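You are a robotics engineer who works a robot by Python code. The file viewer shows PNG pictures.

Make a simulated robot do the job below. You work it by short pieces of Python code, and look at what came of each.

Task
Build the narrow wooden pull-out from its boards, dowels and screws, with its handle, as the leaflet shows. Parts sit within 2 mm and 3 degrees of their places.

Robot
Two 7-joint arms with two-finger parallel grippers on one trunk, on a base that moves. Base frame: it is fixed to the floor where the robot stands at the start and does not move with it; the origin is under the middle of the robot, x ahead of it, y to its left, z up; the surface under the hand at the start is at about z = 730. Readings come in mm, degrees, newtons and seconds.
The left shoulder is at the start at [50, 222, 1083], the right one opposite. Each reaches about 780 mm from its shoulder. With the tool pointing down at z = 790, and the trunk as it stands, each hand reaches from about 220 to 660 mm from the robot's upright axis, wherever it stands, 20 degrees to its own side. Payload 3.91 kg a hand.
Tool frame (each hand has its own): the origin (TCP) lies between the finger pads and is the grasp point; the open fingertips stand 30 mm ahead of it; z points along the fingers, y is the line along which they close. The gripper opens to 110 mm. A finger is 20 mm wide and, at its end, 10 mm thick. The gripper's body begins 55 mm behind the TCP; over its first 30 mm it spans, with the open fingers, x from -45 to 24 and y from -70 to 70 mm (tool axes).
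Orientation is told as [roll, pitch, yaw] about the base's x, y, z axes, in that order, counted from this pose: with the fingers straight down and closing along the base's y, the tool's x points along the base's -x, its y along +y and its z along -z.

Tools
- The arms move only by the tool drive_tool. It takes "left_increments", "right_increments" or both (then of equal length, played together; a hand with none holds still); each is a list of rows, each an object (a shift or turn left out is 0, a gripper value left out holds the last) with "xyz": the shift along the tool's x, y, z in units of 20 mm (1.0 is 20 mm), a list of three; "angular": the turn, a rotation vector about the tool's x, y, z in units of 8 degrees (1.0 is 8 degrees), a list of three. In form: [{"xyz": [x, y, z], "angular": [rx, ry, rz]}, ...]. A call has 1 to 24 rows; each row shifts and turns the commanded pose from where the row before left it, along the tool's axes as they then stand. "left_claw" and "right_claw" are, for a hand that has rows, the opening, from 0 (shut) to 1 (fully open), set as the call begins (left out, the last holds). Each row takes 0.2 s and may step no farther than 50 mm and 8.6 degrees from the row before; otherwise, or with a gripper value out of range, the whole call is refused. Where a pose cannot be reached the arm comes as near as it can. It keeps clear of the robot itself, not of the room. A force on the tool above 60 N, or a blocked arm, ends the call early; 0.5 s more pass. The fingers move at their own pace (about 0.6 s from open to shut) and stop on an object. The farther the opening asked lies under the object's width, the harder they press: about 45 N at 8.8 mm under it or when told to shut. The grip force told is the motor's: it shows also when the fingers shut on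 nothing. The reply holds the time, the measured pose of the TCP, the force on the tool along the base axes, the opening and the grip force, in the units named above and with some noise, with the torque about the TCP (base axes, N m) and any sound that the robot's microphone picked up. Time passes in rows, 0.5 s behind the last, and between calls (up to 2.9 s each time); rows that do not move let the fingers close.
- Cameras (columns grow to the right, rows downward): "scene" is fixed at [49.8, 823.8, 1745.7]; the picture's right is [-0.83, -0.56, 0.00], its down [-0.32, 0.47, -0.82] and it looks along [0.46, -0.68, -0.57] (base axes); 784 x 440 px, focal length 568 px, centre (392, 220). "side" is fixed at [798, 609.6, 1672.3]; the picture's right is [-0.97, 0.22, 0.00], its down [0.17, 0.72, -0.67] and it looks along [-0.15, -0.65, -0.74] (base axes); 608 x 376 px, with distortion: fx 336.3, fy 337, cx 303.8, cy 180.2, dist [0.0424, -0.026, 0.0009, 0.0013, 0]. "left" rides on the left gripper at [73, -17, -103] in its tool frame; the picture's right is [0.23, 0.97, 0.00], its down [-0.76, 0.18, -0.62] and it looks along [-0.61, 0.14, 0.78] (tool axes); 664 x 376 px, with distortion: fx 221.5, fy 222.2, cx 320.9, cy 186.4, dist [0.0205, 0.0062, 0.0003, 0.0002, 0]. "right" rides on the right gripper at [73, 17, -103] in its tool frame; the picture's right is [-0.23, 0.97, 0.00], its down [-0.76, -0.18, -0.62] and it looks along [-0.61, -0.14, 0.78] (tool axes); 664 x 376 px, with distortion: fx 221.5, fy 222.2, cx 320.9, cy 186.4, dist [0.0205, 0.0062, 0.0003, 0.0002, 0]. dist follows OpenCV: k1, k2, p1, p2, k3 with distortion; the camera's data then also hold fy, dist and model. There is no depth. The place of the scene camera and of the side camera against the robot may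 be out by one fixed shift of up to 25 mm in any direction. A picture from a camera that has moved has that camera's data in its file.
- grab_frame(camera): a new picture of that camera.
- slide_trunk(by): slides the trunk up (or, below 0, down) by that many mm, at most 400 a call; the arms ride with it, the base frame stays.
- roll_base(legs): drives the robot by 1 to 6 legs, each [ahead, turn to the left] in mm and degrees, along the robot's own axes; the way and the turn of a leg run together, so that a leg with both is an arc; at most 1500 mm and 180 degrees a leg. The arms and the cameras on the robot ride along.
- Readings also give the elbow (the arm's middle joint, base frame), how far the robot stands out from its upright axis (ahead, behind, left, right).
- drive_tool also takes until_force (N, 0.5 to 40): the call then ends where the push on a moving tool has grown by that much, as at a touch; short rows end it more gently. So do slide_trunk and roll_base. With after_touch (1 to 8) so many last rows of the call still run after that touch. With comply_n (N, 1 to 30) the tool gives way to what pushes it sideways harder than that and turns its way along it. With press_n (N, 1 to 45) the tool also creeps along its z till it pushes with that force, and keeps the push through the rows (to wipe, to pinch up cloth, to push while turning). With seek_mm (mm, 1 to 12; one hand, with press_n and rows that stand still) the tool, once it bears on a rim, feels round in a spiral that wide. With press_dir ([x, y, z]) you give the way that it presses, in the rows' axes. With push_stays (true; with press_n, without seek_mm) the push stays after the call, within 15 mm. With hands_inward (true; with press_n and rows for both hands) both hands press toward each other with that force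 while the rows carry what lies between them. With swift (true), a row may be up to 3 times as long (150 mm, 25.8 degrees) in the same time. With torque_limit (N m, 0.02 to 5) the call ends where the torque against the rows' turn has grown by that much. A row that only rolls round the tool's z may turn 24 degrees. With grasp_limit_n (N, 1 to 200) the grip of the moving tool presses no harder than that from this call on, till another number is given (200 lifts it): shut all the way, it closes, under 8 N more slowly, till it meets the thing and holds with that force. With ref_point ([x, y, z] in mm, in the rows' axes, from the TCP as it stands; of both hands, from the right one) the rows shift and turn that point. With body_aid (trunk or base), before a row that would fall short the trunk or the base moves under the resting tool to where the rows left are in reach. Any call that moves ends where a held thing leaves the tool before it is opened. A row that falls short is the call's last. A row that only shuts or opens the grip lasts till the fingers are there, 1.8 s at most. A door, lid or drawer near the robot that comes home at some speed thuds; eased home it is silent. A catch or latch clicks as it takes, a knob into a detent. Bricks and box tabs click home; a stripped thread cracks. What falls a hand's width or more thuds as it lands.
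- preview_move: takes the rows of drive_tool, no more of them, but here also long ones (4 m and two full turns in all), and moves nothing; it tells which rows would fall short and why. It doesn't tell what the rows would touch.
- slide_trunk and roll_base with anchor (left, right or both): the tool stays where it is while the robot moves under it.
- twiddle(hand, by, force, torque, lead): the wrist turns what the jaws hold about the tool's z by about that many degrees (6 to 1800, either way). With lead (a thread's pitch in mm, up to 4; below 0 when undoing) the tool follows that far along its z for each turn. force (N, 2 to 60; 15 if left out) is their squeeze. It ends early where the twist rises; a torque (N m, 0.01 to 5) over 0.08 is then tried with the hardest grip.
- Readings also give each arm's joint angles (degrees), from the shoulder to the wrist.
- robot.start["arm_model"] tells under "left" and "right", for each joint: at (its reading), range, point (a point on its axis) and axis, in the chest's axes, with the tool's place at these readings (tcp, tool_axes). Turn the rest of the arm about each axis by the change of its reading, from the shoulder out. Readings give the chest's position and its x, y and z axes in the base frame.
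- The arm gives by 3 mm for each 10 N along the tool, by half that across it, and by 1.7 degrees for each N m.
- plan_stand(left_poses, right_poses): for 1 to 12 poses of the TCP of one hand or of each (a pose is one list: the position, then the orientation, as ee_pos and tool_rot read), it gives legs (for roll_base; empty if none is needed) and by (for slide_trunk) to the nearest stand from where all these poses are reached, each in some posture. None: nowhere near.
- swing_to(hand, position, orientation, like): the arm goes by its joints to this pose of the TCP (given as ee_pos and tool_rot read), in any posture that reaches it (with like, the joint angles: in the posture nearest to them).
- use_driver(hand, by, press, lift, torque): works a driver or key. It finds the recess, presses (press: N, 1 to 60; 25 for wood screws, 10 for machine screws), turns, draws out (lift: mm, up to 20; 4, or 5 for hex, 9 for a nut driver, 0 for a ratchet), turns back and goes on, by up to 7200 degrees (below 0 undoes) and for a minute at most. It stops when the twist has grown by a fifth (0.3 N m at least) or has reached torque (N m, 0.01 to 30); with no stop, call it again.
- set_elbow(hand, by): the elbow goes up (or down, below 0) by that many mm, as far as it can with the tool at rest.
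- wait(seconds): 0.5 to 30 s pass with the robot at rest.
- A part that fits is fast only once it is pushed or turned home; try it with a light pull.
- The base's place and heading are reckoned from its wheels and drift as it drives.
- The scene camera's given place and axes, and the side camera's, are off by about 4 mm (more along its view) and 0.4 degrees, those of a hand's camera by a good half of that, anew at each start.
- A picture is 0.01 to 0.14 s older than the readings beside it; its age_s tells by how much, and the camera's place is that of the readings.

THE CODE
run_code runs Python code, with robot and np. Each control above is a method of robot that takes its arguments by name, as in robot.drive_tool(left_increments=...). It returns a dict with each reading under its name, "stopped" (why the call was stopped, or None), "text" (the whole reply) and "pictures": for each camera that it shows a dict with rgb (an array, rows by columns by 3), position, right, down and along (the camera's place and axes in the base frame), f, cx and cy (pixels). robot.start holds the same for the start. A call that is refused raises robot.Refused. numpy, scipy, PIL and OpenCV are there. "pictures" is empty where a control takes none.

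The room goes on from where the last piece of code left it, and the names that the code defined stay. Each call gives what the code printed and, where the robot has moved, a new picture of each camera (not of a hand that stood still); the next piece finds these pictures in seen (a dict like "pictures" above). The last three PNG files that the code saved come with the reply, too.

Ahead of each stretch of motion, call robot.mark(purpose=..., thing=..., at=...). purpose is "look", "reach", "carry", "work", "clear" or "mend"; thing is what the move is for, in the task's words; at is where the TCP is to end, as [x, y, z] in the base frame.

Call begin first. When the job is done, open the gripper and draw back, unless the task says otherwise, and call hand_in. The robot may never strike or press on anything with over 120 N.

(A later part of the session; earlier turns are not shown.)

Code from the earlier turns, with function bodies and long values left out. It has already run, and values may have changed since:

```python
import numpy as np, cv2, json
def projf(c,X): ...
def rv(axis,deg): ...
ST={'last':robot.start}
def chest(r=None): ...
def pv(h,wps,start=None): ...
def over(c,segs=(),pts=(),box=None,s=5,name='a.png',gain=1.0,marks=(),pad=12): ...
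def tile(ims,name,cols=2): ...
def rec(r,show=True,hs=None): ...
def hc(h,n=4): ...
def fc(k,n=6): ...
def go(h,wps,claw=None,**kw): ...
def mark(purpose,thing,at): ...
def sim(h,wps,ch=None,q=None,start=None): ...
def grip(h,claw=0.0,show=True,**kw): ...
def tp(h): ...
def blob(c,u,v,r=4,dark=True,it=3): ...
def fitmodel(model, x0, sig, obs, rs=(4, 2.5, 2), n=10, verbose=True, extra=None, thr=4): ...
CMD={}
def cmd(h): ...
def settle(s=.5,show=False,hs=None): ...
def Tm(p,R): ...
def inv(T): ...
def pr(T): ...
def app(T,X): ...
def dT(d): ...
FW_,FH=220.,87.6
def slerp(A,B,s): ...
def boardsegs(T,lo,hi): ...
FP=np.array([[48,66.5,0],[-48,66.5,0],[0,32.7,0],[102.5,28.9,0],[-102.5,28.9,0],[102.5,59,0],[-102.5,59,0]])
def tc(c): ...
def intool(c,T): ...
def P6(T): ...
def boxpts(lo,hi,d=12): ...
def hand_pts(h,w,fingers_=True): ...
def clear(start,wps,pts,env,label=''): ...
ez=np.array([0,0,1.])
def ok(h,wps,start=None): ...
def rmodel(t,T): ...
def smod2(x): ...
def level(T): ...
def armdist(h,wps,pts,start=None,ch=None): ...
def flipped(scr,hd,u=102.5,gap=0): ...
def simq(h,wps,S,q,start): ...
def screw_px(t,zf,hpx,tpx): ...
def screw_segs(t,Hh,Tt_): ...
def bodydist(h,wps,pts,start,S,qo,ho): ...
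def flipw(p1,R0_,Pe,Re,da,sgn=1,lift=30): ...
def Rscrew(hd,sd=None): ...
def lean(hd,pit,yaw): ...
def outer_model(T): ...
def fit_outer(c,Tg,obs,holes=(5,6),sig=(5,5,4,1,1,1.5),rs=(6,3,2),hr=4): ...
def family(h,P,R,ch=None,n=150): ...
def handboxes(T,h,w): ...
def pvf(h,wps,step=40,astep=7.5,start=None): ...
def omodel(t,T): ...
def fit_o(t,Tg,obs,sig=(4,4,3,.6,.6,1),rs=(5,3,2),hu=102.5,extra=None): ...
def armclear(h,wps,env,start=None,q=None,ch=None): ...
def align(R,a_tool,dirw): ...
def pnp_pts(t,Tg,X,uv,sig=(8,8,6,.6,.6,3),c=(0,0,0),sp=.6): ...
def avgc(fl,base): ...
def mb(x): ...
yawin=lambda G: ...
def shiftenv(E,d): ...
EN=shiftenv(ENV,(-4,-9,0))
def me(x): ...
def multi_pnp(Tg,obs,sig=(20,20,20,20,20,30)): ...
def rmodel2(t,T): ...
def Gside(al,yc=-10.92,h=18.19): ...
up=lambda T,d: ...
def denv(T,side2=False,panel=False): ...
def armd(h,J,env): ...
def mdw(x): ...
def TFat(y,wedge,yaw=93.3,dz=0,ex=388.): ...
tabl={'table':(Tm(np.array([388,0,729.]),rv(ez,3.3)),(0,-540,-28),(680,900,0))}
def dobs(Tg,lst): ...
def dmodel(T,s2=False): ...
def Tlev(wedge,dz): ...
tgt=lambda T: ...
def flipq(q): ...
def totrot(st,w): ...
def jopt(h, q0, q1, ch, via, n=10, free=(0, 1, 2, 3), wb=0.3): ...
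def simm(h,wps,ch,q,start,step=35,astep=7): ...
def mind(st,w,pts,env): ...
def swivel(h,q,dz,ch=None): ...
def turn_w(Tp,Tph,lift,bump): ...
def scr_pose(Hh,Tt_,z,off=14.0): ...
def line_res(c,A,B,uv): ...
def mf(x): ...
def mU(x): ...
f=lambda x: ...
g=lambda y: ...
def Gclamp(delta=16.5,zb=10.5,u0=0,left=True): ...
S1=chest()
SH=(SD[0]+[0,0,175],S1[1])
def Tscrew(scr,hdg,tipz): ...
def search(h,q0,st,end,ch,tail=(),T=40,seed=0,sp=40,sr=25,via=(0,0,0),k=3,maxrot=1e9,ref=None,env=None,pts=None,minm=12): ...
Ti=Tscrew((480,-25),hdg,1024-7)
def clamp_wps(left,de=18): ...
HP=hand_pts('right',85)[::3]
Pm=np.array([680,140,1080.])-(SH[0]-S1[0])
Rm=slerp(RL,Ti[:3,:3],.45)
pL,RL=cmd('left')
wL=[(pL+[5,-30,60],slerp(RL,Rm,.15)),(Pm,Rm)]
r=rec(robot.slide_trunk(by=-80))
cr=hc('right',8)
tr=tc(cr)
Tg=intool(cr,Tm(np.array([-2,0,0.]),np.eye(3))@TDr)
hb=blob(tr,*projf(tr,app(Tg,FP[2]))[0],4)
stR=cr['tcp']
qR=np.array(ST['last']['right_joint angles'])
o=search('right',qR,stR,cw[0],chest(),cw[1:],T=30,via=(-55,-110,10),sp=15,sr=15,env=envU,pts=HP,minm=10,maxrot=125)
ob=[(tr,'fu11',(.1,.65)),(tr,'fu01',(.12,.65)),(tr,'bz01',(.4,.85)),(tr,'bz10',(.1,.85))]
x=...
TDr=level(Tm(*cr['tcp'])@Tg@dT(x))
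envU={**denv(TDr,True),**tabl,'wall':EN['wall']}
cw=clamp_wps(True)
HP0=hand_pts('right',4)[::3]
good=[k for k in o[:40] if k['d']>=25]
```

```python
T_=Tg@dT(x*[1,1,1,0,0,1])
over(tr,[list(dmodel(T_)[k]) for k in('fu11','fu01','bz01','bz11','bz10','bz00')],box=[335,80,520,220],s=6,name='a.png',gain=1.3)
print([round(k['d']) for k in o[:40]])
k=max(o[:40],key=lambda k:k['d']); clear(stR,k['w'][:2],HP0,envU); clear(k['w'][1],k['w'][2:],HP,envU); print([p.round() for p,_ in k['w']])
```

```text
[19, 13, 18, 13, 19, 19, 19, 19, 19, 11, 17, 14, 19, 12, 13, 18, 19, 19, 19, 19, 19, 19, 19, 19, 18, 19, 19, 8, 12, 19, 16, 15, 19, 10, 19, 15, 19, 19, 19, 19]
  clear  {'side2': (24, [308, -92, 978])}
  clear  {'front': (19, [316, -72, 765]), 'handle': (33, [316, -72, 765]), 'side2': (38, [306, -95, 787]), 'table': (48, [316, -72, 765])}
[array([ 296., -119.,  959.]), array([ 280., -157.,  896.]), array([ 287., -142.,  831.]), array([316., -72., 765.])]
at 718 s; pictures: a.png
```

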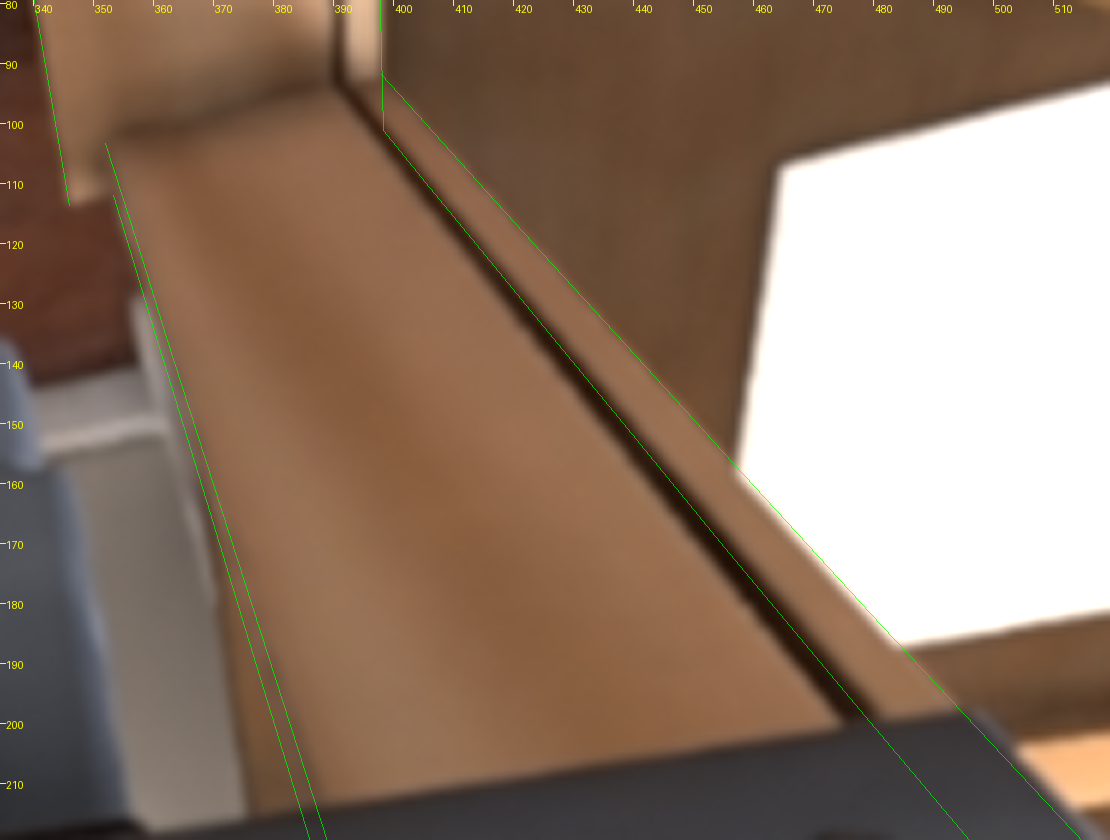

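```python
Gc=Gclamp(18); Upts=np.vstack([boxpts((-110,0,-15),(110,FH,0),20),boxpts((95,0,0),(110,75,280),20),boxpts((-110,0,0),(-95,75,280),20),boxpts((-67,60,-51),(67,72,-15),20)])
SD=chest(); SH=(SD[0]+[0,0,178],SD[1])
TFl2=flipped((480,-25),8,u=-102.5); Tfl=TFl2@inv(Gc); print(P6(Tfl))
Tc=TDr@inv(Gc)
def lift_wps(Tc,yaw=12):
    p,R_=pr(Tc); R1=rv(ez,yaw)@R_
    return [(p+[-2,0,3],R_),(p+[-30,-8,4],R1),(p+[-30,-8,50],R1)]
def flip_wps(st,end,sgn,pit=8,bump=(0,0,25)):
    # roll by 180 degrees about the tool's z while the heading goes over to the end's
    h0=np.degrees(np.arctan2(st[1][1,2],st[1][0,2])); h1=np.degrees(np.arctan2(end[1][1,2],end[1][0,2])); w=[]
    for s in(.2,.4,.6,.8):
        R_=rv(ez,(h1-h0)*s)@st[1]; R_=rv(np.cross(R_[:,2],ez),pit*4*s*(1-s))@R_@rv([0,0,1],180*s*sgn)
        g=min(1,s*1.45); w.append((st[0]+(end[0]-st[0])*np.array([s*s,s,g])+np.array(bump)*4*s*(1-s),R_))
    return w+[end]
envF={**tabl,**{k:EN[k] for k in('wall','block','red','yellow','back')}}
good=[k for k in o[:40] if k['d']>=18.5]
for k in good[:7]:
    print(k['rot'],k['len'],round(k['mm']),k['q'].round(),k['els'][-1].round(),pv('right',k['w']+cw[1:])[:150])
    lw=lift_wps(Tc); q,e,mm,els=simm('right',lw,SD,k['q'],pr(Tc)); st=(lw[-1][0]+[0,0,178],lw[-1][1])
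    for sg in(1,-1):
        w=flip_wps(st,pr(up(Tfl,30)),sg)+[pr(Tfl)]; q2_,e,mm,els=simm('right',w,SH,q,st); print('     ',sg,q.round(),'->',q2_.round(),round(e,1),round(mm),els[-1].round())
for sg in(1,-1):
    w=flip_wps(st,pr(up(Tfl,30)),sg); clear(st,w,app(Gc,Upts),envF,'U'); print(bodydist('right',w,app(Gc,Upts),st,SH,np.array(ST['last']['left_joint angles']),'left'))
```

```text
[476.7948313468392, -125.68121750742067, 1034.5, -90.0, 1.2722218725854067e-14, 80.0]
102 360 20 [ -1.  -3. -52.  85. 116.  -7. -28.] [ -85. -137.  756.] every row is in reach
      1 [ 22.  16. -75. 100. 121.   4.  -5.] -> [  9. -21. -37.  88. 139.  21. 118.] 0.0 2 [ 10. -97. 963.]
      -1 [ 22.  16. -75. 100. 121.   4.  -5.] -> [  76.   -2. -113.   88.  157.   70. -156.] 0.0 4 [ 134. -307. 1150.]
101 343 16 [  6.   2. -61.  85.  31.   4.  65.] [ -72. -174.  757.] every row is in reach
      1 [ 18.  14. -70. 100.  38.  -2.  74.] -> [ 17. -13. -47.  88. 133.  28. 137.] 49.1 2 [  16. -148.  960.]
      -1 [ 18.  14. -70. 100.  38.  -2.  74.] -> [ 36.  -1. -69.  88. -45. -46. -16.] 0.0 22 [  49. -247.  995.]
101 356 18 [ -1.  -3. -52.  85. 115.  -8. -27.] [ -85. -136.  756.] every row is in reach
      1 [ 22.  16. -75. 100. 120.   4.  -4.] -> [  9. -21. -37.  88. 139.  21. 118.] 0.0 2 [ 10. -97. 963.]
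      -1 [ 22.  16. -75. 100. 120.   4.  -4.] -> [  76.   -2. -114.   88.  157.   70. -155.] 0.0 4 [ 135. -306. 1151.]
101 372 20 [  5.   1. -60.  85.  18.   4.  78.] [ -74. -170.  757.] every row is in reach
      1 [ 18.  15. -71. 100.  25.  -2.  87.] -> [ 17. -13. -47.  88. 133.  28. 137.] 49.1 2 [  16. -148.  960.]
      -1 [ 18.  15. -71. 100.  25.  -2.  87.] -> [ 43.   1. -77.  88. -42. -51.  -9.] 0.0 24 [  62. -270. 1015.]
101 340 15 [  3.   0. -57.  85. -19.   4. 112.] [ -77. -160.  756.] right hand would fall short: row 7 (row 7: the arm would meet the robot's body; short by 10.0 mm and 3.0 degrees; another posture of the arm reaches t
      1 [ 20.  15. -72. 100. -11.  -2. 124.] -> [ 17. -13. -47.  88. 133.  28. 137.] 49.1 2 [  16. -148.  960.]
      -1 [ 20.  15. -72. 100. -11.  -2. 124.] -> [ 60.   3. -95.  88. -34. -62.   8.] 0.0 26 [  98. -305. 1078.]
106 351 19 [ -1.  -3. -52.  85. 115.  -8. -27.] [ -85. -136.  756.] right hand would fall short: row 7 (row 7: the arm would meet the robot's body; short by 21.0 mm and 6.0 degrees; another posture of the arm reaches t
      1 [ 23.  16. -75. 100. 119.   4.  -4.] -> [  9. -21. -37.  88. 139.  21. 118.] 0.0 2 [ 10. -97. 963.]
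      -1 [ 23.  16. -75. 100. 119.   4.  -4.] -> [  76.   -2. -114.   88.  157.   70. -155.] 0.0 3 [ 135. -306. 1152.]
103 361 18 [  7.   3. -63.  85.  47.   5.  51.] [ -69. -180.  758.] every row is in reach
      1 [ 17.  14. -69. 100.  53.  -3.  58.] -> [ 17. -13. -47.  88. 133.  28. 137.] 49.1 2 [  16. -148.  960.]
      -1 [ 17.  14. -69. 100.  53.  -3.  58.] -> [ 28.  -5. -60.  88. -47. -39. -25.] 0.0 18 [  33. -211.  975.]
  clear U {'table': (17, [454, -114, 1072]), 'block': (54, [477, -126, 1064])}
{'upper': 182, 'fore': 244, 'hand': 204, 'trunk': 319, 'head': 303}
  clear U {'table': (20, [458, -116, 1071]), 'block': (27, [439, -107, 1077]), 'red': (58, [443, -109, 1076])}
{'upper': 53, 'fore': 146, 'hand': 204, 'trunk': 255, 'head': 249}
at 718 s; pictures: scene, side
```

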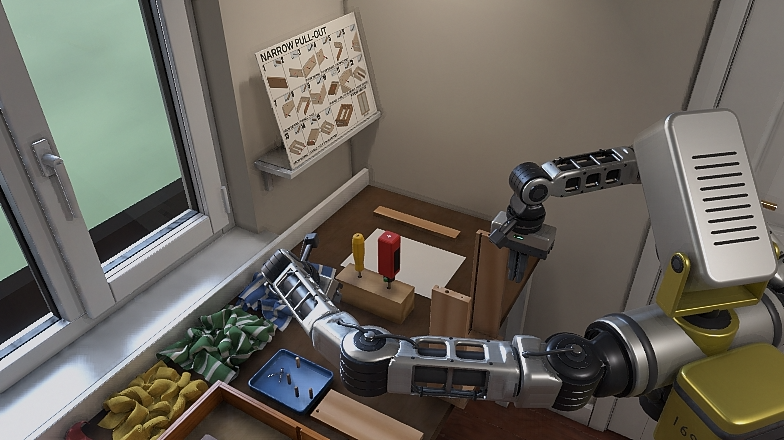

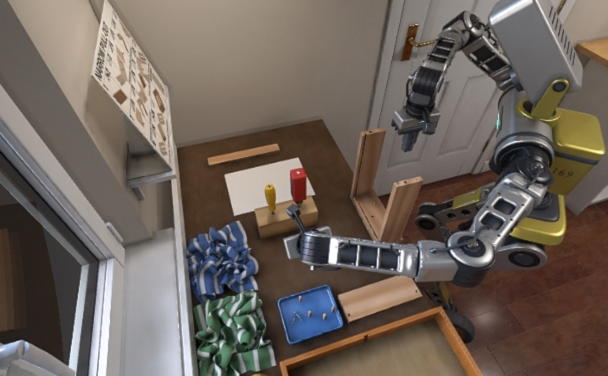

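```python
def flip_wps2(st,end,sgn,P,H,pit=5):
    h0=np.degrees(np.arctan2(st[1][1,2],st[1][0,2])); w=[]
    for (s,p),h_ in zip(P,H):
        R_=rv(ez,h_-h0)@st[1]; R_=rv(np.cross(R_[:,2],ez),pit*4*s*(1-s))@R_@rv([0,0,1],180*s*sgn); w.append((np.array(p,float),R_))
    return w+[end]
k=good[3]; lw=lift_wps(Tc); q,e,mm,els=simm('right',lw,SD,k['q'],pr(Tc)); st=(lw[-1][0]+[0,0,178],lw[-1][1]); print(st[0])
PF=[(.1,(365,-90,975)),(.3,(395,-160,1020)),(.5,(405,-185,1060)),(.7,(420,-180,1082)),(.88,(445,-155,1082))]; HF=[24,14,10,8,0]
w=flip_wps2(st,pr(up(Tfl,28)),-1,PF,HF); print(simm('right',w+[pr(Tfl)],SH,q,st)[:3],totrot(st,w))
clear(st,w,app(Gc,Upts),envF,'U'); print(bodydist('right',w,app(Gc,Upts),st,SH,np.array(ST['last']['left_joint angles']),'left'))
Lh=handboxes(up(Tm(*tp('left')),178),'left',3); clear(st,w,app(Gc,Upts),Lh,'Lhand')
print([p.round() for p,_ in k['w']])
```

```text
[339.53  -3.67 946.5 ]
(array([ 51.93,   2.63, -86.61,  88.03, -38.15, -56.95,   0.2 ]), np.float64(0.005395089523272311), np.float64(25.63390118433512)) (189, 341)
  clear U {'table': (23, [463, -139, 1071]), 'block': (40, [441, -159, 1082])}
{'upper': 145, 'fore': 206, 'hand': 204, 'trunk': 314, 'head': 261}
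  clear Lhand {}
[array([ 299., -125.,  973.]), array([ 285., -165.,  915.]), array([ 290., -147.,  845.]), array([316., -72., 765.])]
at 718 s; pictures: none, as the robot has not moved
```

```python
w=k['w']+[cw[1]]
assert ok('right',w+cw[2:])
mark('reach','handle',cw[-1][0])
r=go('right',w[:2],ease=False,show=False); assert not r['stopped'] and 'short' not in r['text']
r=go('right',w[2:],claw=0.77,pad=1)
cr=hc('right',8); tr=tc(cr); Tg=intool(cr,TDr)
over(tr,[list(v) for v in rmodel(tr,Tg).values()]+boardsegs(Tg,(-110,0,-15),(110,FH,0)),box=[200,0,470,240],s=4,name='a.png',gain=1.8)
print(pv('right',cw[2:]))
```

```text
t=723.1 stopped=None
  R p=[321.7 -55.7 719.2] rpy=[ 90.3  -0.2 -44.8] F=[-0.4, 0.0, 0.2] T=[-0.01, -0.02, 0.02] w=85.0 g=0.0 q=[42, 23, -96, 88, 30, 24, 102] el=[-20, -348, 843]
  | stops so far: 2, the hardest at 65 N
  err right [-0.68  0.74  1.33] 0.36
every row is in reach
at 723 s; pictures: scene, right, side, a.png
```

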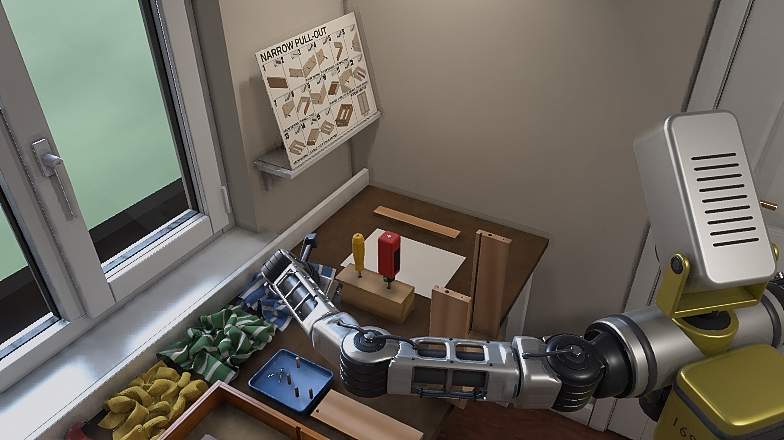

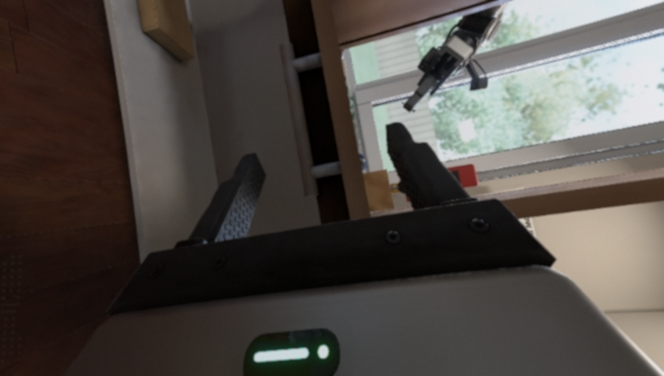

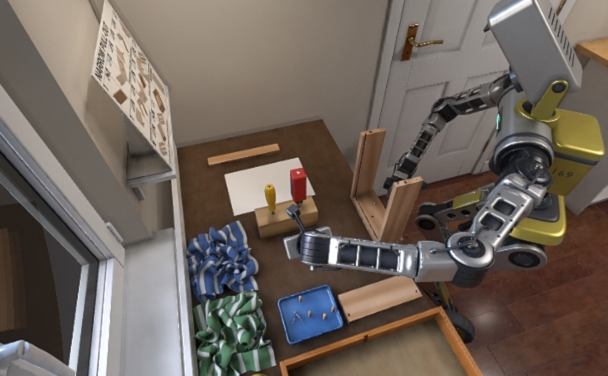

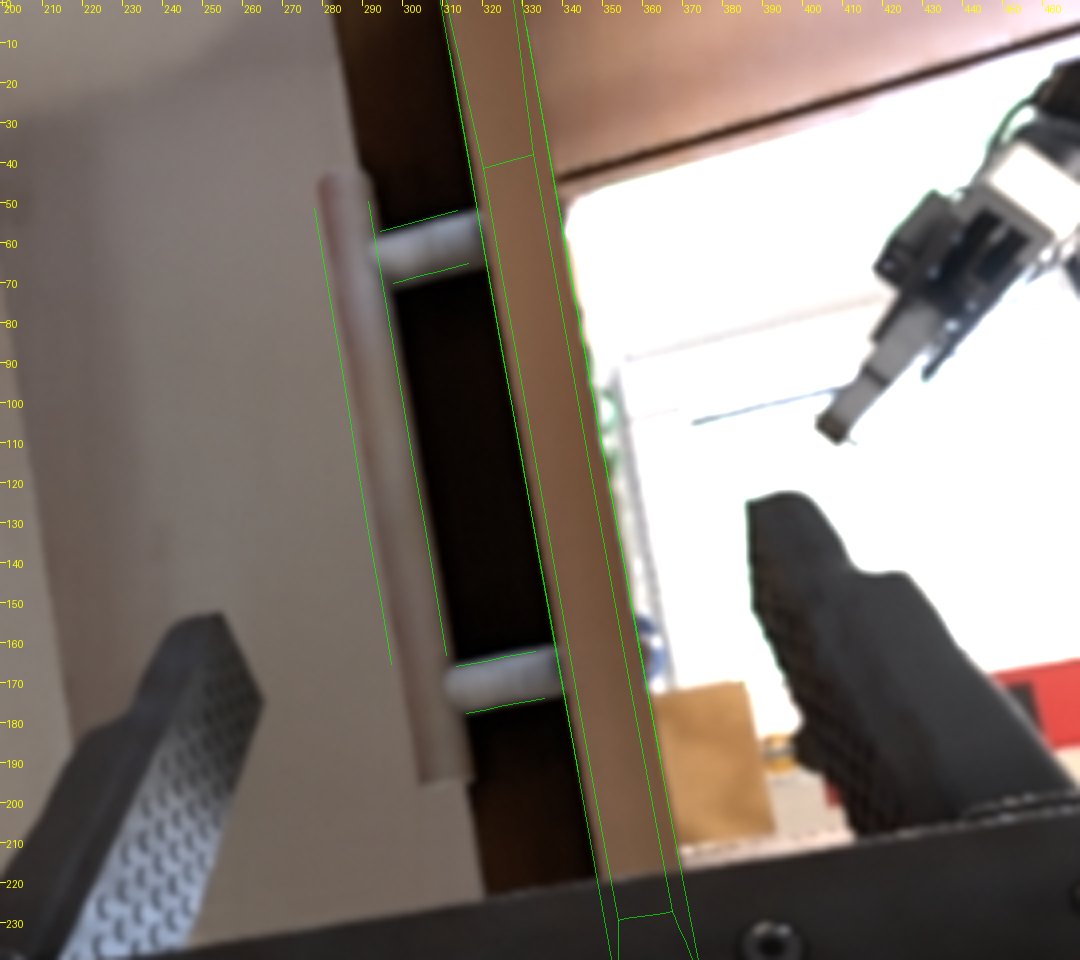

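```python
C=Tm(np.array([0,66.3,0.]),np.eye(3)); f=lambda x:Tg@C@dT(x)@inv(C)
x=fitmodel(lambda x:rmodel(tr,f(x)),np.zeros(6),(3,3,2,.4,.4,.6),[(tr,'e0',(.3,.95)),(tr,'e1',(.1,.95)),(tr,'p0',(.1,.9)),(tr,'p1',(.1,.9)),(tr,'q0',(.1,.9)),(tr,'q1',(.1,.9))],rs=(3,2),n=12,thr=3)
CMD['right']=cr['tcp']; TDc=level(Tm(*cr['tcp'])@f(x)); print(TDc)
Tc=TDc@inv(Gc); p,R_=pr(Tc); w=[(p+[-21,-20,0],rv(ez,9)@R_),(p,R_)]
assert ok('right',w)
mark('reach','handle',p)
r=go('right',w,until_force=5,step=15)
if not r['stopped']:
    grip('right',0.0,grasp_limit_n=200)
    cr=hc('right',8); tr=tc(cr); f=lambda x:Gc@C@dT(x)@inv(C)
    over(tr,[list(v) for v in rmodel(tr,Gc).values()],box=[200,0,420,240],s=4,name='a.png',gain=1.8)
```

```text
fit [ 0.1  -0.35  0.47 -0.    0.08 -1.82] [('e0', 11, -0.0, 0.35), ('e1', 12, -0.02, 0.24), ('p0', 12, 0.39, 0.06), ('p1', 12, -0.29, 0.09), ('q0', 12, 0.24, 0.08), ('q1', 12, -0.32, 0.08)]
[[ -0.03  -1.     0.   445.93]
 [  1.    -0.03   0.     9.96]
 [  0.     0.     1.   744.48]
 [  0.     0.     0.     1.  ]]
t=727.6 stopped=None
  R p=[371.1   5.4 719.3] rpy=[ 89.7   0.4 -70.6] F=[-0.2, -0.5, -0.3] T=[0.01, 0.03, 0.02] w=85.0 g=0.0 q=[14, 5, -72, 85, 84, 14, 22] el=[-51, -207, 765]
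  | stops so far: 2, the hardest at 65 N
  err right [-1.37 -0.67 -0.32] 0.44
t=732.7 stopped=None
  R p=[370.3   6.6 721.4] rpy=[ 90.1  -0.1 -70.5] F=[0.5, 0.1, 2.8] T=[-0.01, -0.09, 0.01] w=50.3 g=44.7 q=[14, 5, -72, 85, 84, 14, 22] el=[-52, -207, 765]
  | stops so far: 2, the hardest at 65 N
at 734 s; pictures: scene, right, side, a.png
```

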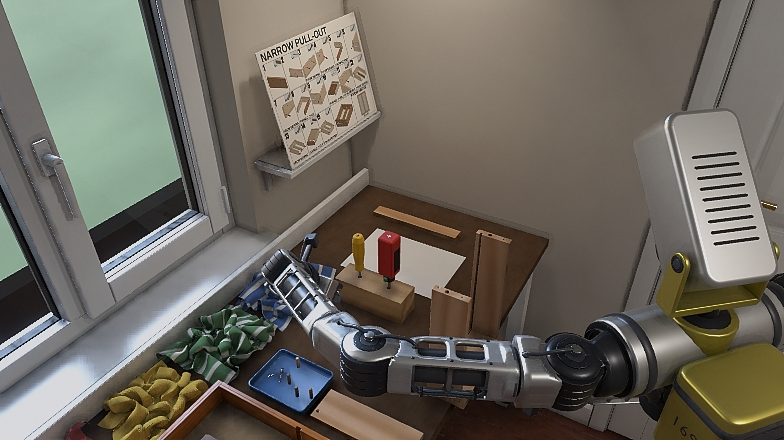

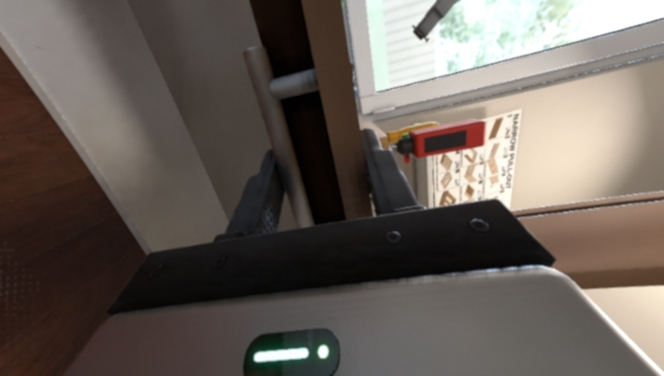

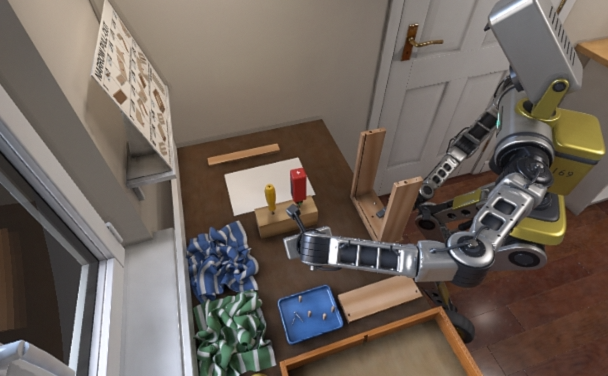

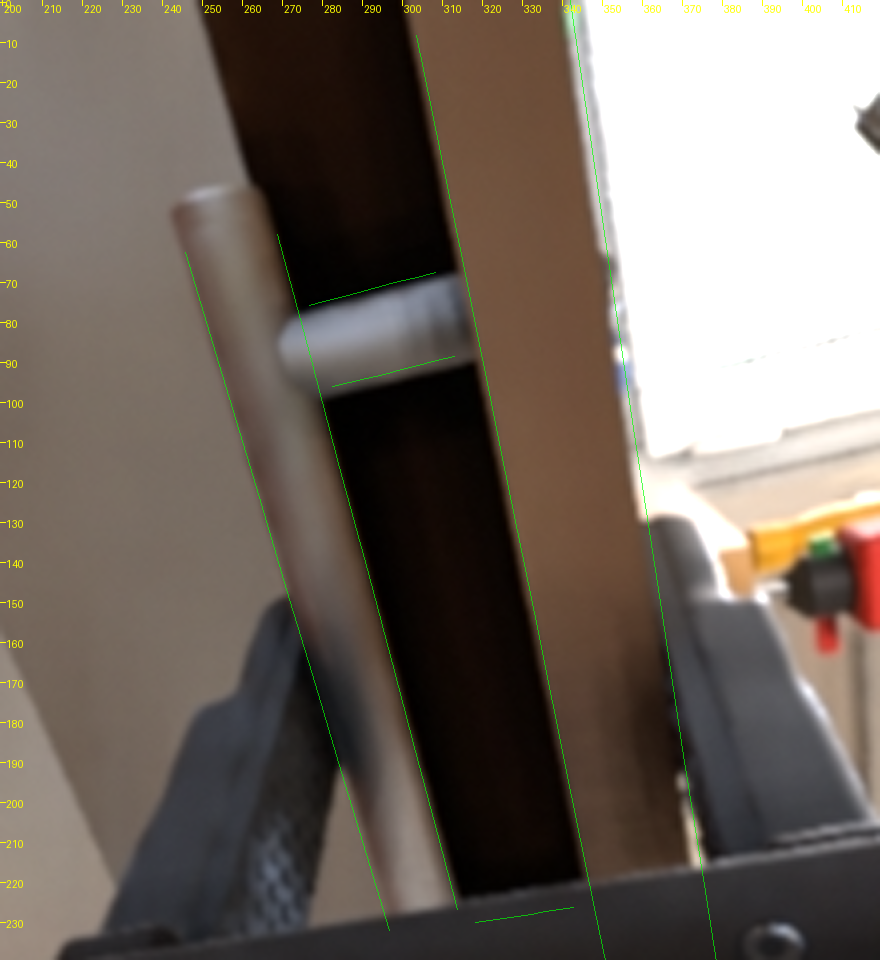

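```python
CMD.pop('right',None); pR,RR=cmd('right'); Tc=Tm(pR,RR)
TDc2=Tm(TDc[:3,3]+[0,1,0],rv(ez,93.2)); G_F=inv(Tc)@TDc2; G_F[:3,:3]=Gclamp(yawin(G_F))[:3,:3]; G_F[1,3]=25.2; print(G_F,yawin(G_F),app(G_F,[0,66.3,0]))
R1=rv(ez,13)@RR
lw=[(pR+[-2,0,4],RR),(pR+[-33,-9,4.5],R1),(pR+[-33,-9,52],R1)]
clear(lw[1],lw[2:],hand_pts('right',50.3),tabl,'hand up'); clear(lw[0],lw[1:2],hand_pts('right',50.3),tabl,'hand back'); clear(lw[1],lw[2:],app(G_F,boxpts((-68,60,-51),(68,72,-20),6)),tabl,'handle up')
print(pvf('right',lw)); q=sim('right',lw)
st=(lw[-1][0]+[0,0,178],lw[-1][1]); Tfl=TFl2@inv(G_F)
wf=flip_wps2(st,pr(up(Tfl,28)),-1,PF,HF); print(simm('right',wf+[pr(Tfl)],SH,q,st)[:3])
```

```text
[[  0.96   0.28   0.   -21.1 ]
 [  0.     0.     1.    25.2 ]
 [  0.28  -0.96   0.    72.85]
 [  0.     0.     0.     1.  ]] 16.258195274568596 [-2.54 25.2   9.2 ]
  clear hand up {'table': (20, [337, -2, 738])}
  clear hand back {'table': (1, [356, 3, 726])}
  clear handle up {'table': (20, [337, -2, 738])}
every row is in reach
  sim right q [ 11.  11. -62. 100.  67.  -8.  38.] err 0.0 minmargin 28 elbow [ -85. -226.  766.] y -287.0 -204.0 zmin 765.0
(array([ 26.88,  -4.6 , -57.42,  88.34, -45.26, -35.56, -28.54]), np.float64(0.019052471448295118), np.float64(18.397417502806796))
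at 736 s; pictures: scene, side
```

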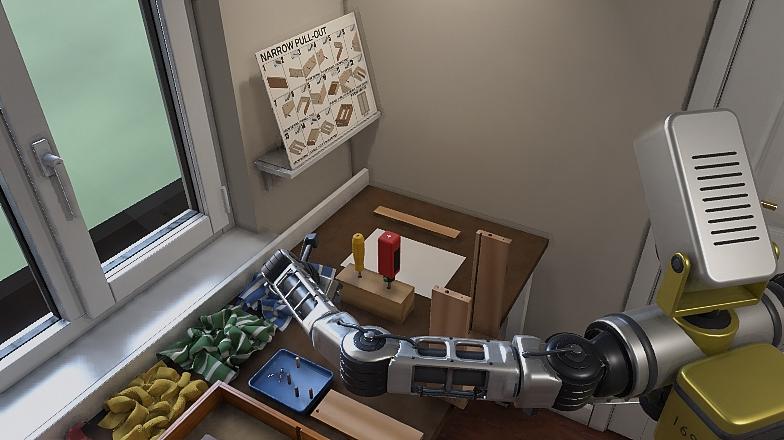

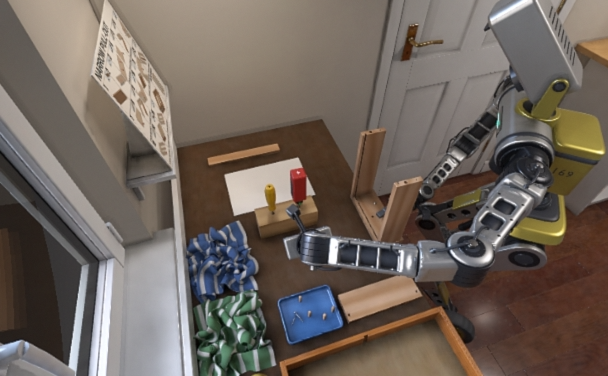

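```python
lw=[(pR+[-2,0,4],RR),(pR+[-31,-9,4.5],R1),(pR+[-31,-9,52],R1)]
assert ok('right',lw)
mark('carry','front with sides',lw[-1][0]+[0,0,178])
r=go('right',lw,step=14,astep=5)
assert not r['stopped'] and 'short' not in r['text']
r=rec(robot.slide_trunk(by=178)); CMD.clear()
cr=hc('right',6); tr=tc(cr)
over(tr,[list(v) for v in rmodel(tr,G_F).values()],box=[200,0,420,240],s=3,name='a.png',gain=1.5)
st=cr['tcp']; CMD['right']=st; wf=flip_wps2(st,pr(up(Tfl,28)),-1,PF,HF); print(simm('right',wf+[pr(Tfl)],chest(),ST['last']['right_joint angles'],st)[:3],pv('right',wf+[pr(Tfl)]))
clear(st,wf,app(G_F,Upts),envF,'U'); print(bodydist('right',wf,app(G_F,Upts),st,chest(),np.array(ST['last']['left_joint angles']),'left'),armdist('right',wf,app(G_F,Upts)))
```

```text
t=739.8 stopped=None
  R p=[339.4  -5.1 770.1] rpy=[ 89.5   0.3 -57.5] F=[0.1, 0.0, -7.3] T=[-0.08, 0.24, -0.01] w=50.3 g=44.9 q=[8, 10, -59, 100, 71, -12, 32] el=[-90, -214, 762]
  | stops so far: 2, the hardest at 65 N
  err right [-0.14  2.67  3.27] 0.76
t=742.7 stopped=None
  L p=[ 677.5  136.1 1081.2] rpy=[ 5.6 38.4 95.9] F=[-0.4, 0.1, -0.6] T=[0.0, -0.04, -0.01] w=2.8 g=19.3 q=[98, 72, -103, 60, 132, -75, 112] el=[415, 355, 1239]
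  R p=[340.7  -4.  947.5] rpy=[ 89.5   0.4 -57.4] F=[-0.6, 0.1, -7.6] T=[-0.11, 0.23, -0.01] w=50.3 g=45.3 q=[8, 10, -59, 100, 72, -12, 31] el=[-91, -212, 938]
  | stops so far: 2, the hardest at 65 N
(array([ 25.07,  -5.87, -55.25,  88.12, -45.45, -33.83, -31.09]), np.float64(0.022263728175507317), np.float64(17.125728005783575)) every row is in reach
  clear U {'table': (24, [465, -139, 1070]), 'block': (46, [441, -159, 1082])}
{'upper': 147, 'fore': 208, 'hand': 204, 'trunk': 318, 'head': 263} 170.9936052811412
at 744 s; pictures: scene, right, left, side, a.png
```

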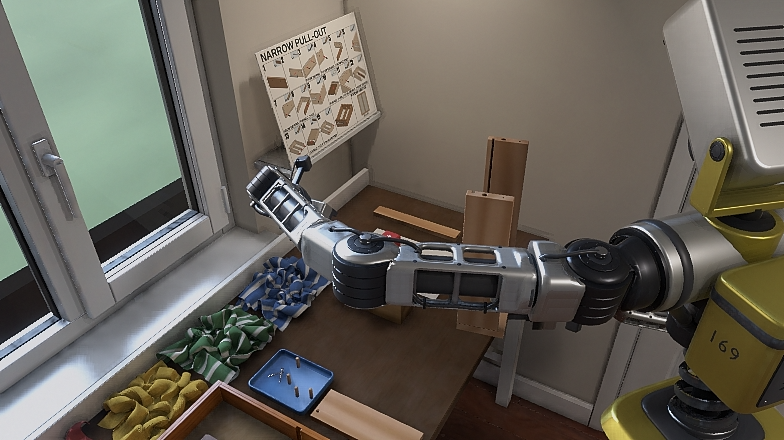

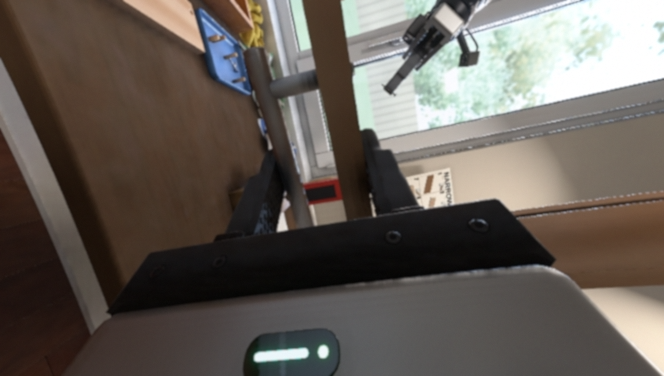

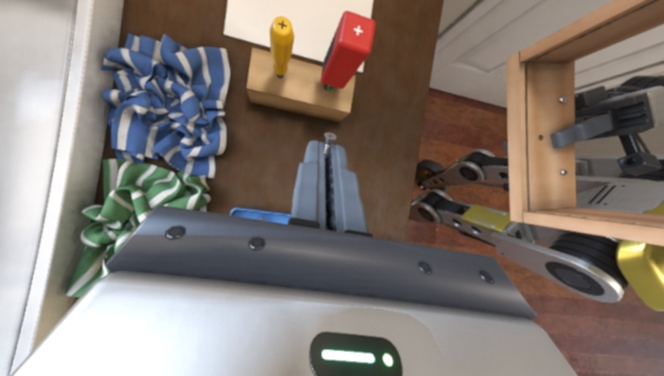

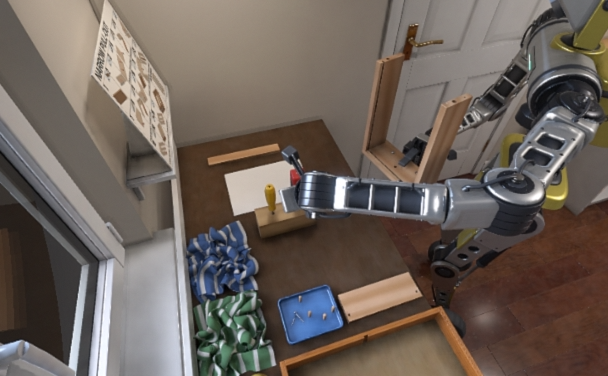

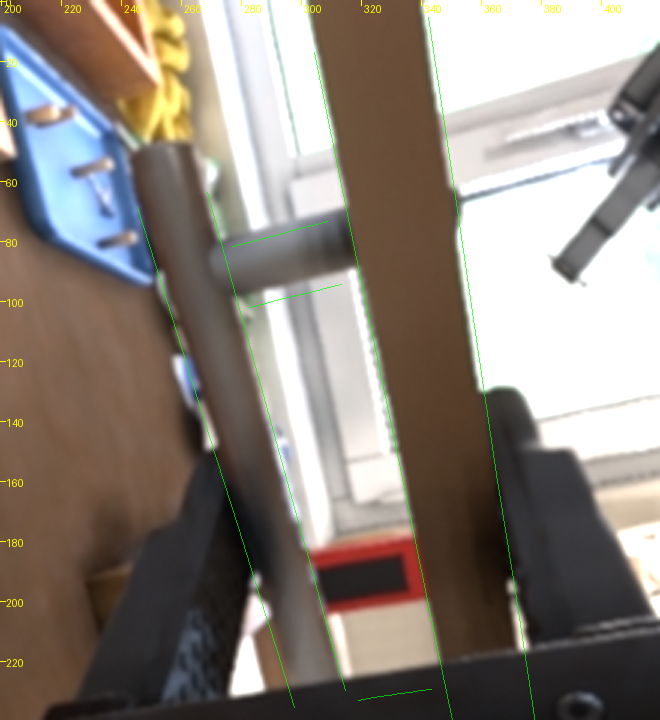

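```python
G_F=Gclamp(16.6,10.0,0.5); G_F[1,3]=25.2; Tfl=TFl2@inv(G_F)
wf=flip_wps2(st,pr(up(Tfl,26)),-1,PF,HF)
assert ok('right',wf+[pr(Tfl)])
mark('carry','front with sides',Tfl[:3,3])
r=go('right',wf,astep=6.8,pad=1)
cr=hc('right',6); tr=tc(cr); cs=fc('scene',6); cd=fc('side',6); cl=hc('left',6)
TUn=Tm(*cr['tcp'])@G_F; Tg=Tm(np.array([-1,6,0.]),np.eye(3))@TUn
def usegs(T): return boardsegs(T,(-110,0,-15),(110,FH,0))+boardsegs(T,(95,0,0),(110,75,280))+boardsegs(T,(-110,0,0),(-95,75,280))
a=over(tr,[list(v) for v in rmodel(tr,G_F).values()],box=[200,0,420,240],s=3,name=None,gain=1.5)
b=over(cd,usegs(Tg),s=5,name=None); c_=over(cs,usegs(Tg),s=4,name=None); d_=over(cl,usegs(TUn),s=2.5,name=None)
tile([a,b,c_,d_],'a.png',2)
```

```text
t=753.1 stopped=None
  R p=[ 474.1 -126.9 1061.4] rpy=[-89.7   0.   81.7] F=[-0.3, 0.3, -8.6] T=[-0.02, 0.21, -0.02] w=50.3 g=45.2 q=[28, -5, -56, 92, -40, -39, -35] el=[32, -205, 974]
  | stops so far: 2, the hardest at 65 N
  err right [ 3.22  0.37 -1.24] 0.42
at 756 s; pictures: scene, right, side, a.png
```

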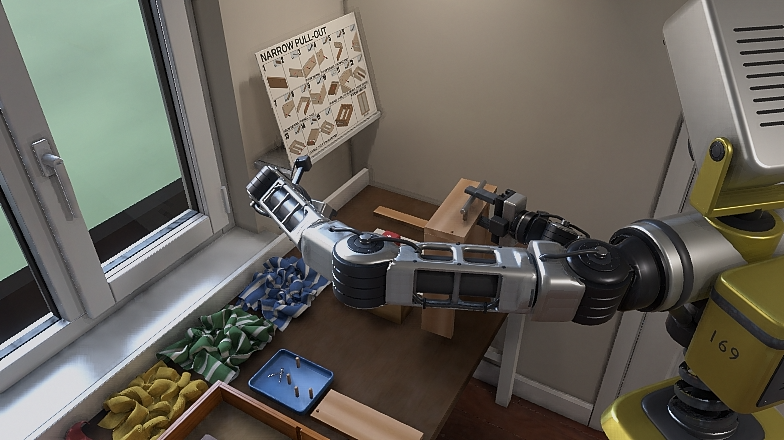

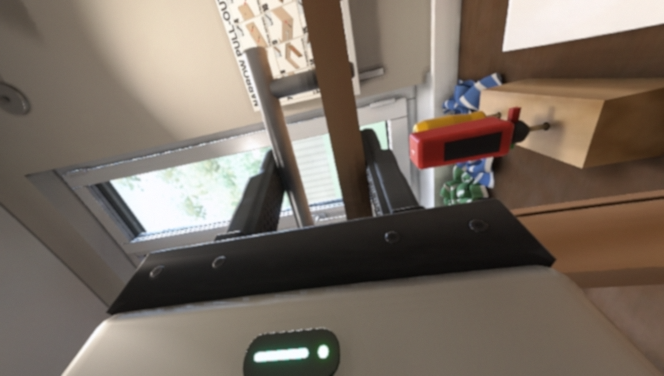

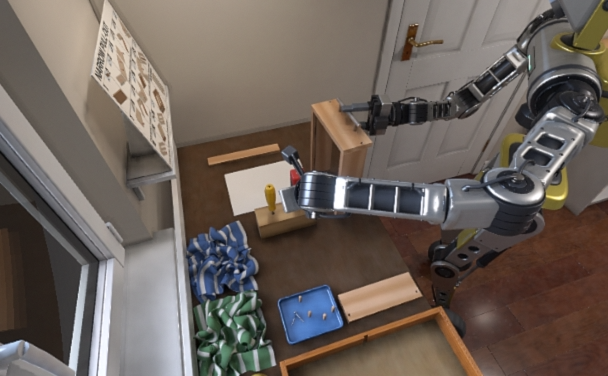

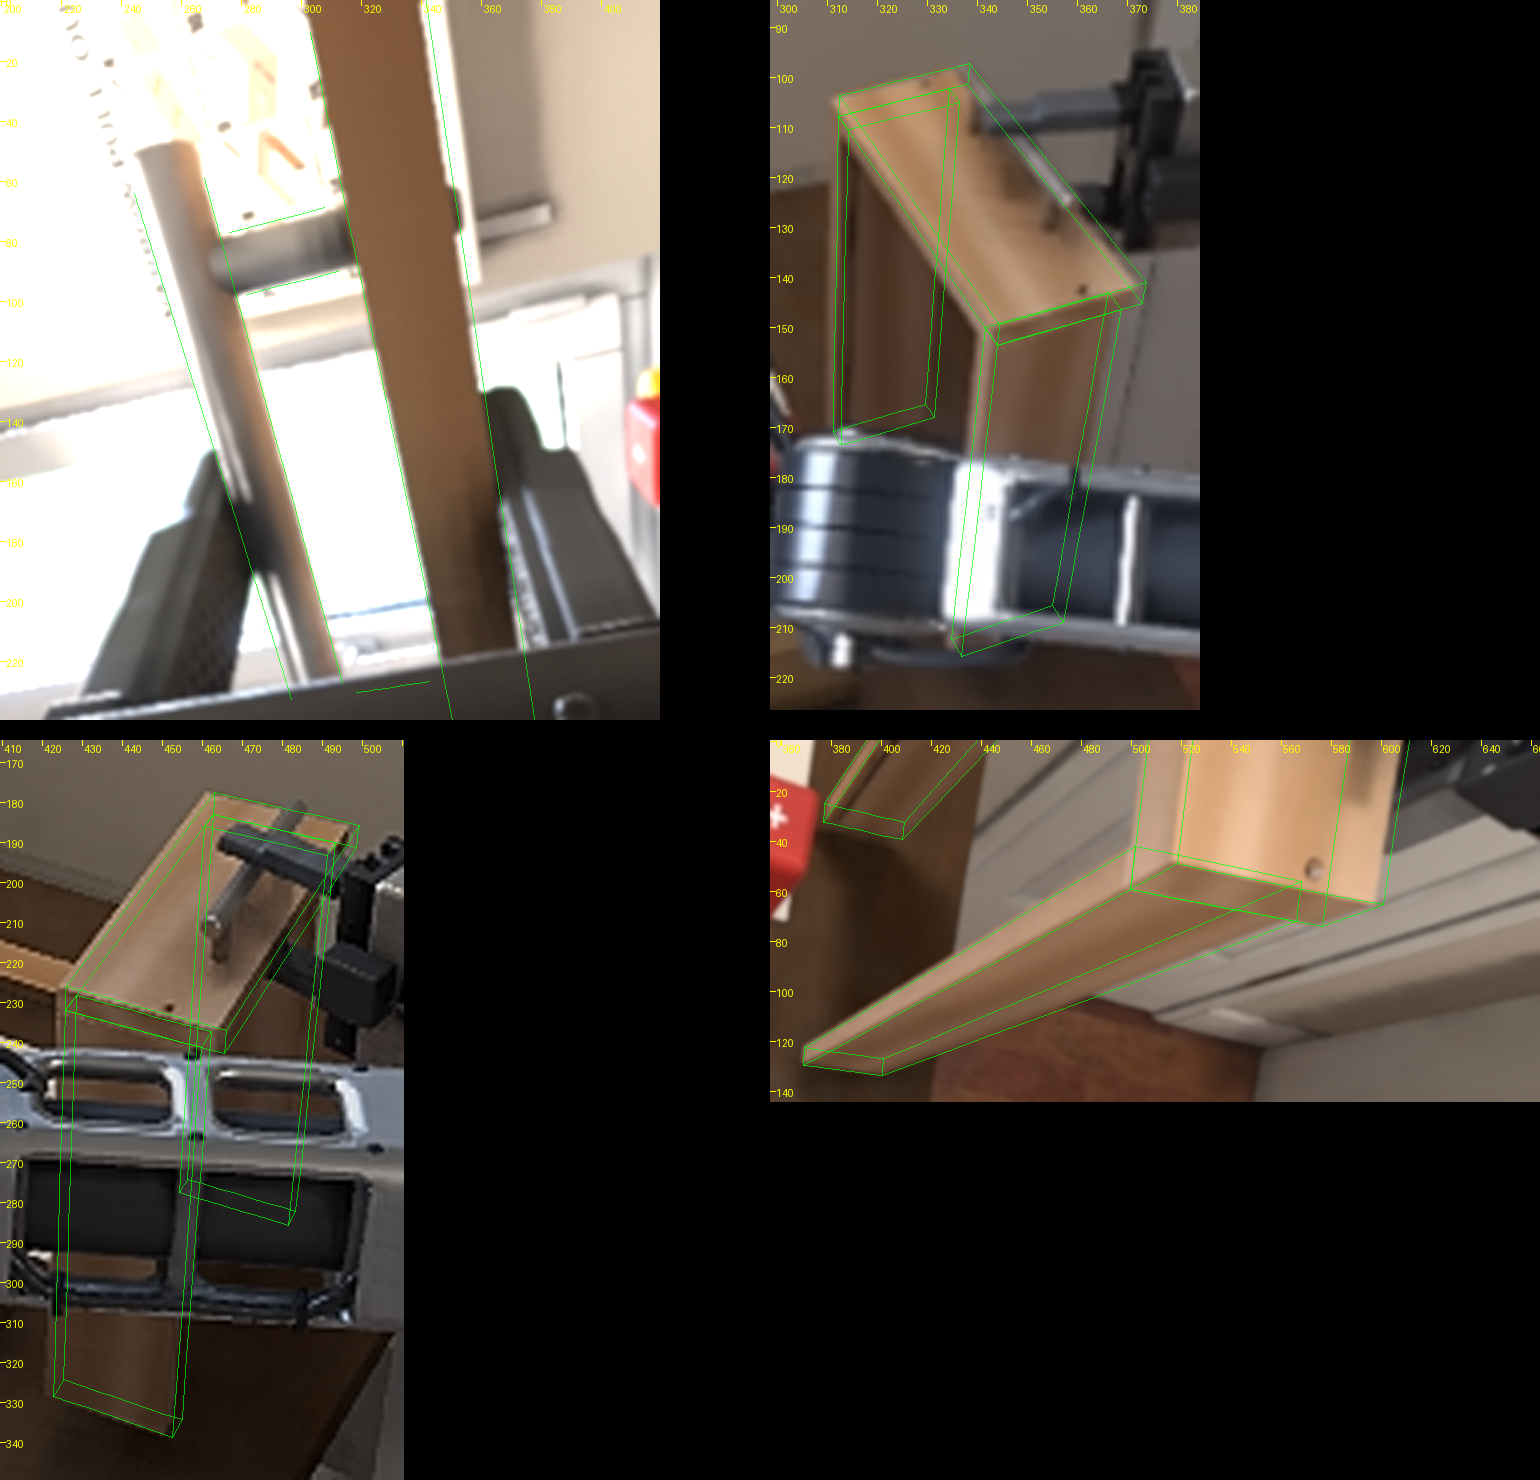

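```python
p,R_=cmd('right')
mark('carry','front with sides',p+[-5,0,-26])
r=go('right',[(p+[-5,0,-19],R_),(p+[-5,0,-33],R_)],until_force=9,step=6)
settle(.5,True,['right'])
```

```text
t=758.3 stopped=stopped in row 8 (right hand): the force on the tool changed by as much as was asked; the commanded pose now lies on the row's line, as far along as the tool got
  R p=[ 469.1 -126.5 1035.6] rpy=[-90.   -0.2  81.8] F=[-0.2, -0.6, -0.9] T=[0.03, 0.18, 0.05] w=50.3 g=44.8 q=[24, -5, -56, 90, -45, -35, -32] el=[18, -201, 967]
  | stops so far: 2, the hardest at 65 N | stopped in row 8 (right hand): the force on the tool changed by as much as was asked; the commanded pose now lies on the row's line, as far along as the tool got
  err right [ 3.23 -0.03 -8.36] 0.4
t=759.0 stopped=None
  R p=[ 469.  -126.5 1035.6] rpy=[-90.   -0.2  81.8] F=[-0.8, -0.1, 1.6] T=[0.02, 0.16, 0.03] w=50.3 g=45.2 q=[24, -5, -56, 90, -45, -35, -31] el=[18, -200, 965]
  | stops so far: 2, the hardest at 65 N
at 759 s; pictures: scene, right, side
```

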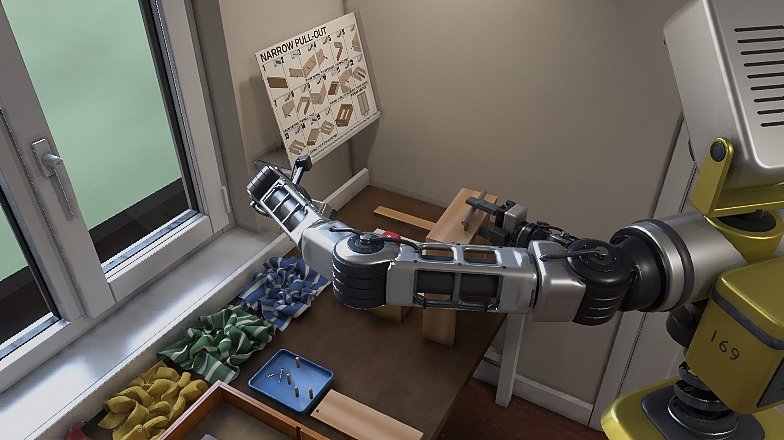

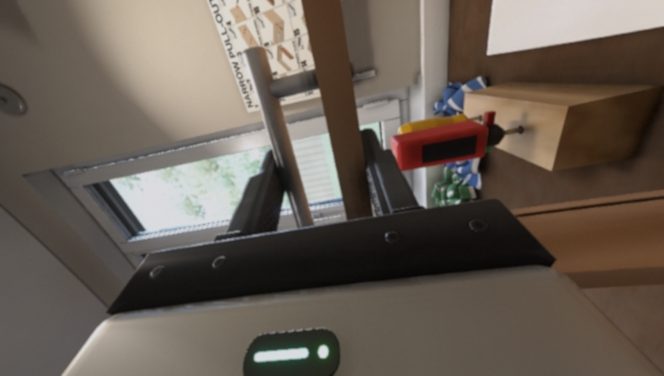

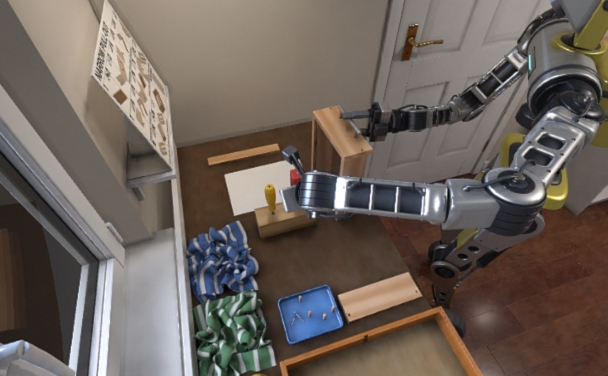

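```python
cl=hc('left',8); tl=tc(cl); TUn=Tm(*tp('right'))@G_F; Tg=intool(cl,TUn)
ob=[(tl,'fw00',(.05,.95)),(tl,'fu00',(.02,.15)),(tl,'fu10',(.02,.2)),(tl,'bz10',(.05,.95)),(tl,'bz01',(.1,.95)),(tl,'bw01',(.1,.9))]
hb=blob(tl,*projf(tl,app(Tg,[-102.5,59.1,-15]))[0],6); print(hb,projf(tl,app(Tg,[-102.5,59.1,-15])))
C=Tm(np.array([-102.5,59.1,-15]),np.eye(3)); f=lambda x:Tg@C@dT(x)@inv(C)
x=fitmodel(lambda x:dmodel(f(x)),np.zeros(6),(4,4,3,.6,.6,1.5),ob,rs=(4,2.5,2),n=10,thr=2)
TU=Tm(*cl['tcp'])@f(x); H9=app(TU,[-102.5,59.1,-15]); print(TU,H9)
over(tl,[list(dmodel(f(x))[k]) for c,k,t in ob],pts=[app(f(x),[-102.5,59.1,-15])],box=[350,0,630,150],s=4,name='a.png')
hdg=-100; Ti=Tscrew(H9,hdg,H9[2]-7); Th=up(Ti,24); Tw_=Th@Tm(np.array([25,0,-80.]),np.eye(3))
qL=np.array(ST['last']['left_joint angles']); st=cl['tcp']
for dz in(-80,-95,-110):
    q1_=swivel('left',qL,dz); print(dz,q1_.round(),simm('left',[pr(Tw_),pr(Th),pr(Ti)],chest(),q1_,st)[:3])
envI={**denv(TU,True),**handboxes(Tm(*tp('right')),'right',50),**{k:EN[k] for k in('red','yellow','block')}}
clear(st,[pr(Tw_),pr(Th),pr(Ti)],hand_pts('left',3),envI,'L')
```

```text
[538.94  67.98] [[541.48  69.33]]
fit [ 1.9   0.13  1.56 -0.24  0.16  0.22] [('fw00', 10, 0.06, 0.12), ('fu00', 10, 0.01, 0.09), ('fu10', 10, 0.03, 0.15), ('bz10', 10, -0.03, 0.48), ('bz01', 10, 0.18, 0.28), ('bw01', 9, -0.06, 0.53)]
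[[   0.14   -0.99   -0.    544.18]
 [  -0.99   -0.14   -0.   -119.93]
 [   0.      0.     -1.   1008.95]
 [   0.      0.      0.      1.  ]] [ 471.2   -26.82 1024.11]
-80 [ 53.  64. -27.  60.  98. -92. 120.] (array([ -6.58,  56.52,  -2.03, 103.33, 141.04, -50.52,  92.24]), np.float64(0.020855454621468233), np.float64(17.372279838731657))
-95 [ 49.  60. -16.  60.  91. -96. 120.] (array([ -3.89,  36.59,  12.67, 103.33, 117.1 , -66.64, 107.44]), np.float64(0.019058529279217258), np.float64(23.821229176047424))
-110 [  48.   56.   -7.   60.   83. -101.  120.] (array([  0.44,  24.27,  21.11, 103.33, 105.46, -79.02, 112.47]), np.float64(0.023997934003833286), np.float64(17.53026682124606))
  clear L {'front': (1, [476, 0, 1038]), 'handle': (30, [476, 0, 1050]), 'side2': (16, [476, 0, 1038]), 'right_body': (58, [476, 0, 1038])}
at 762 s; pictures: a.png
```

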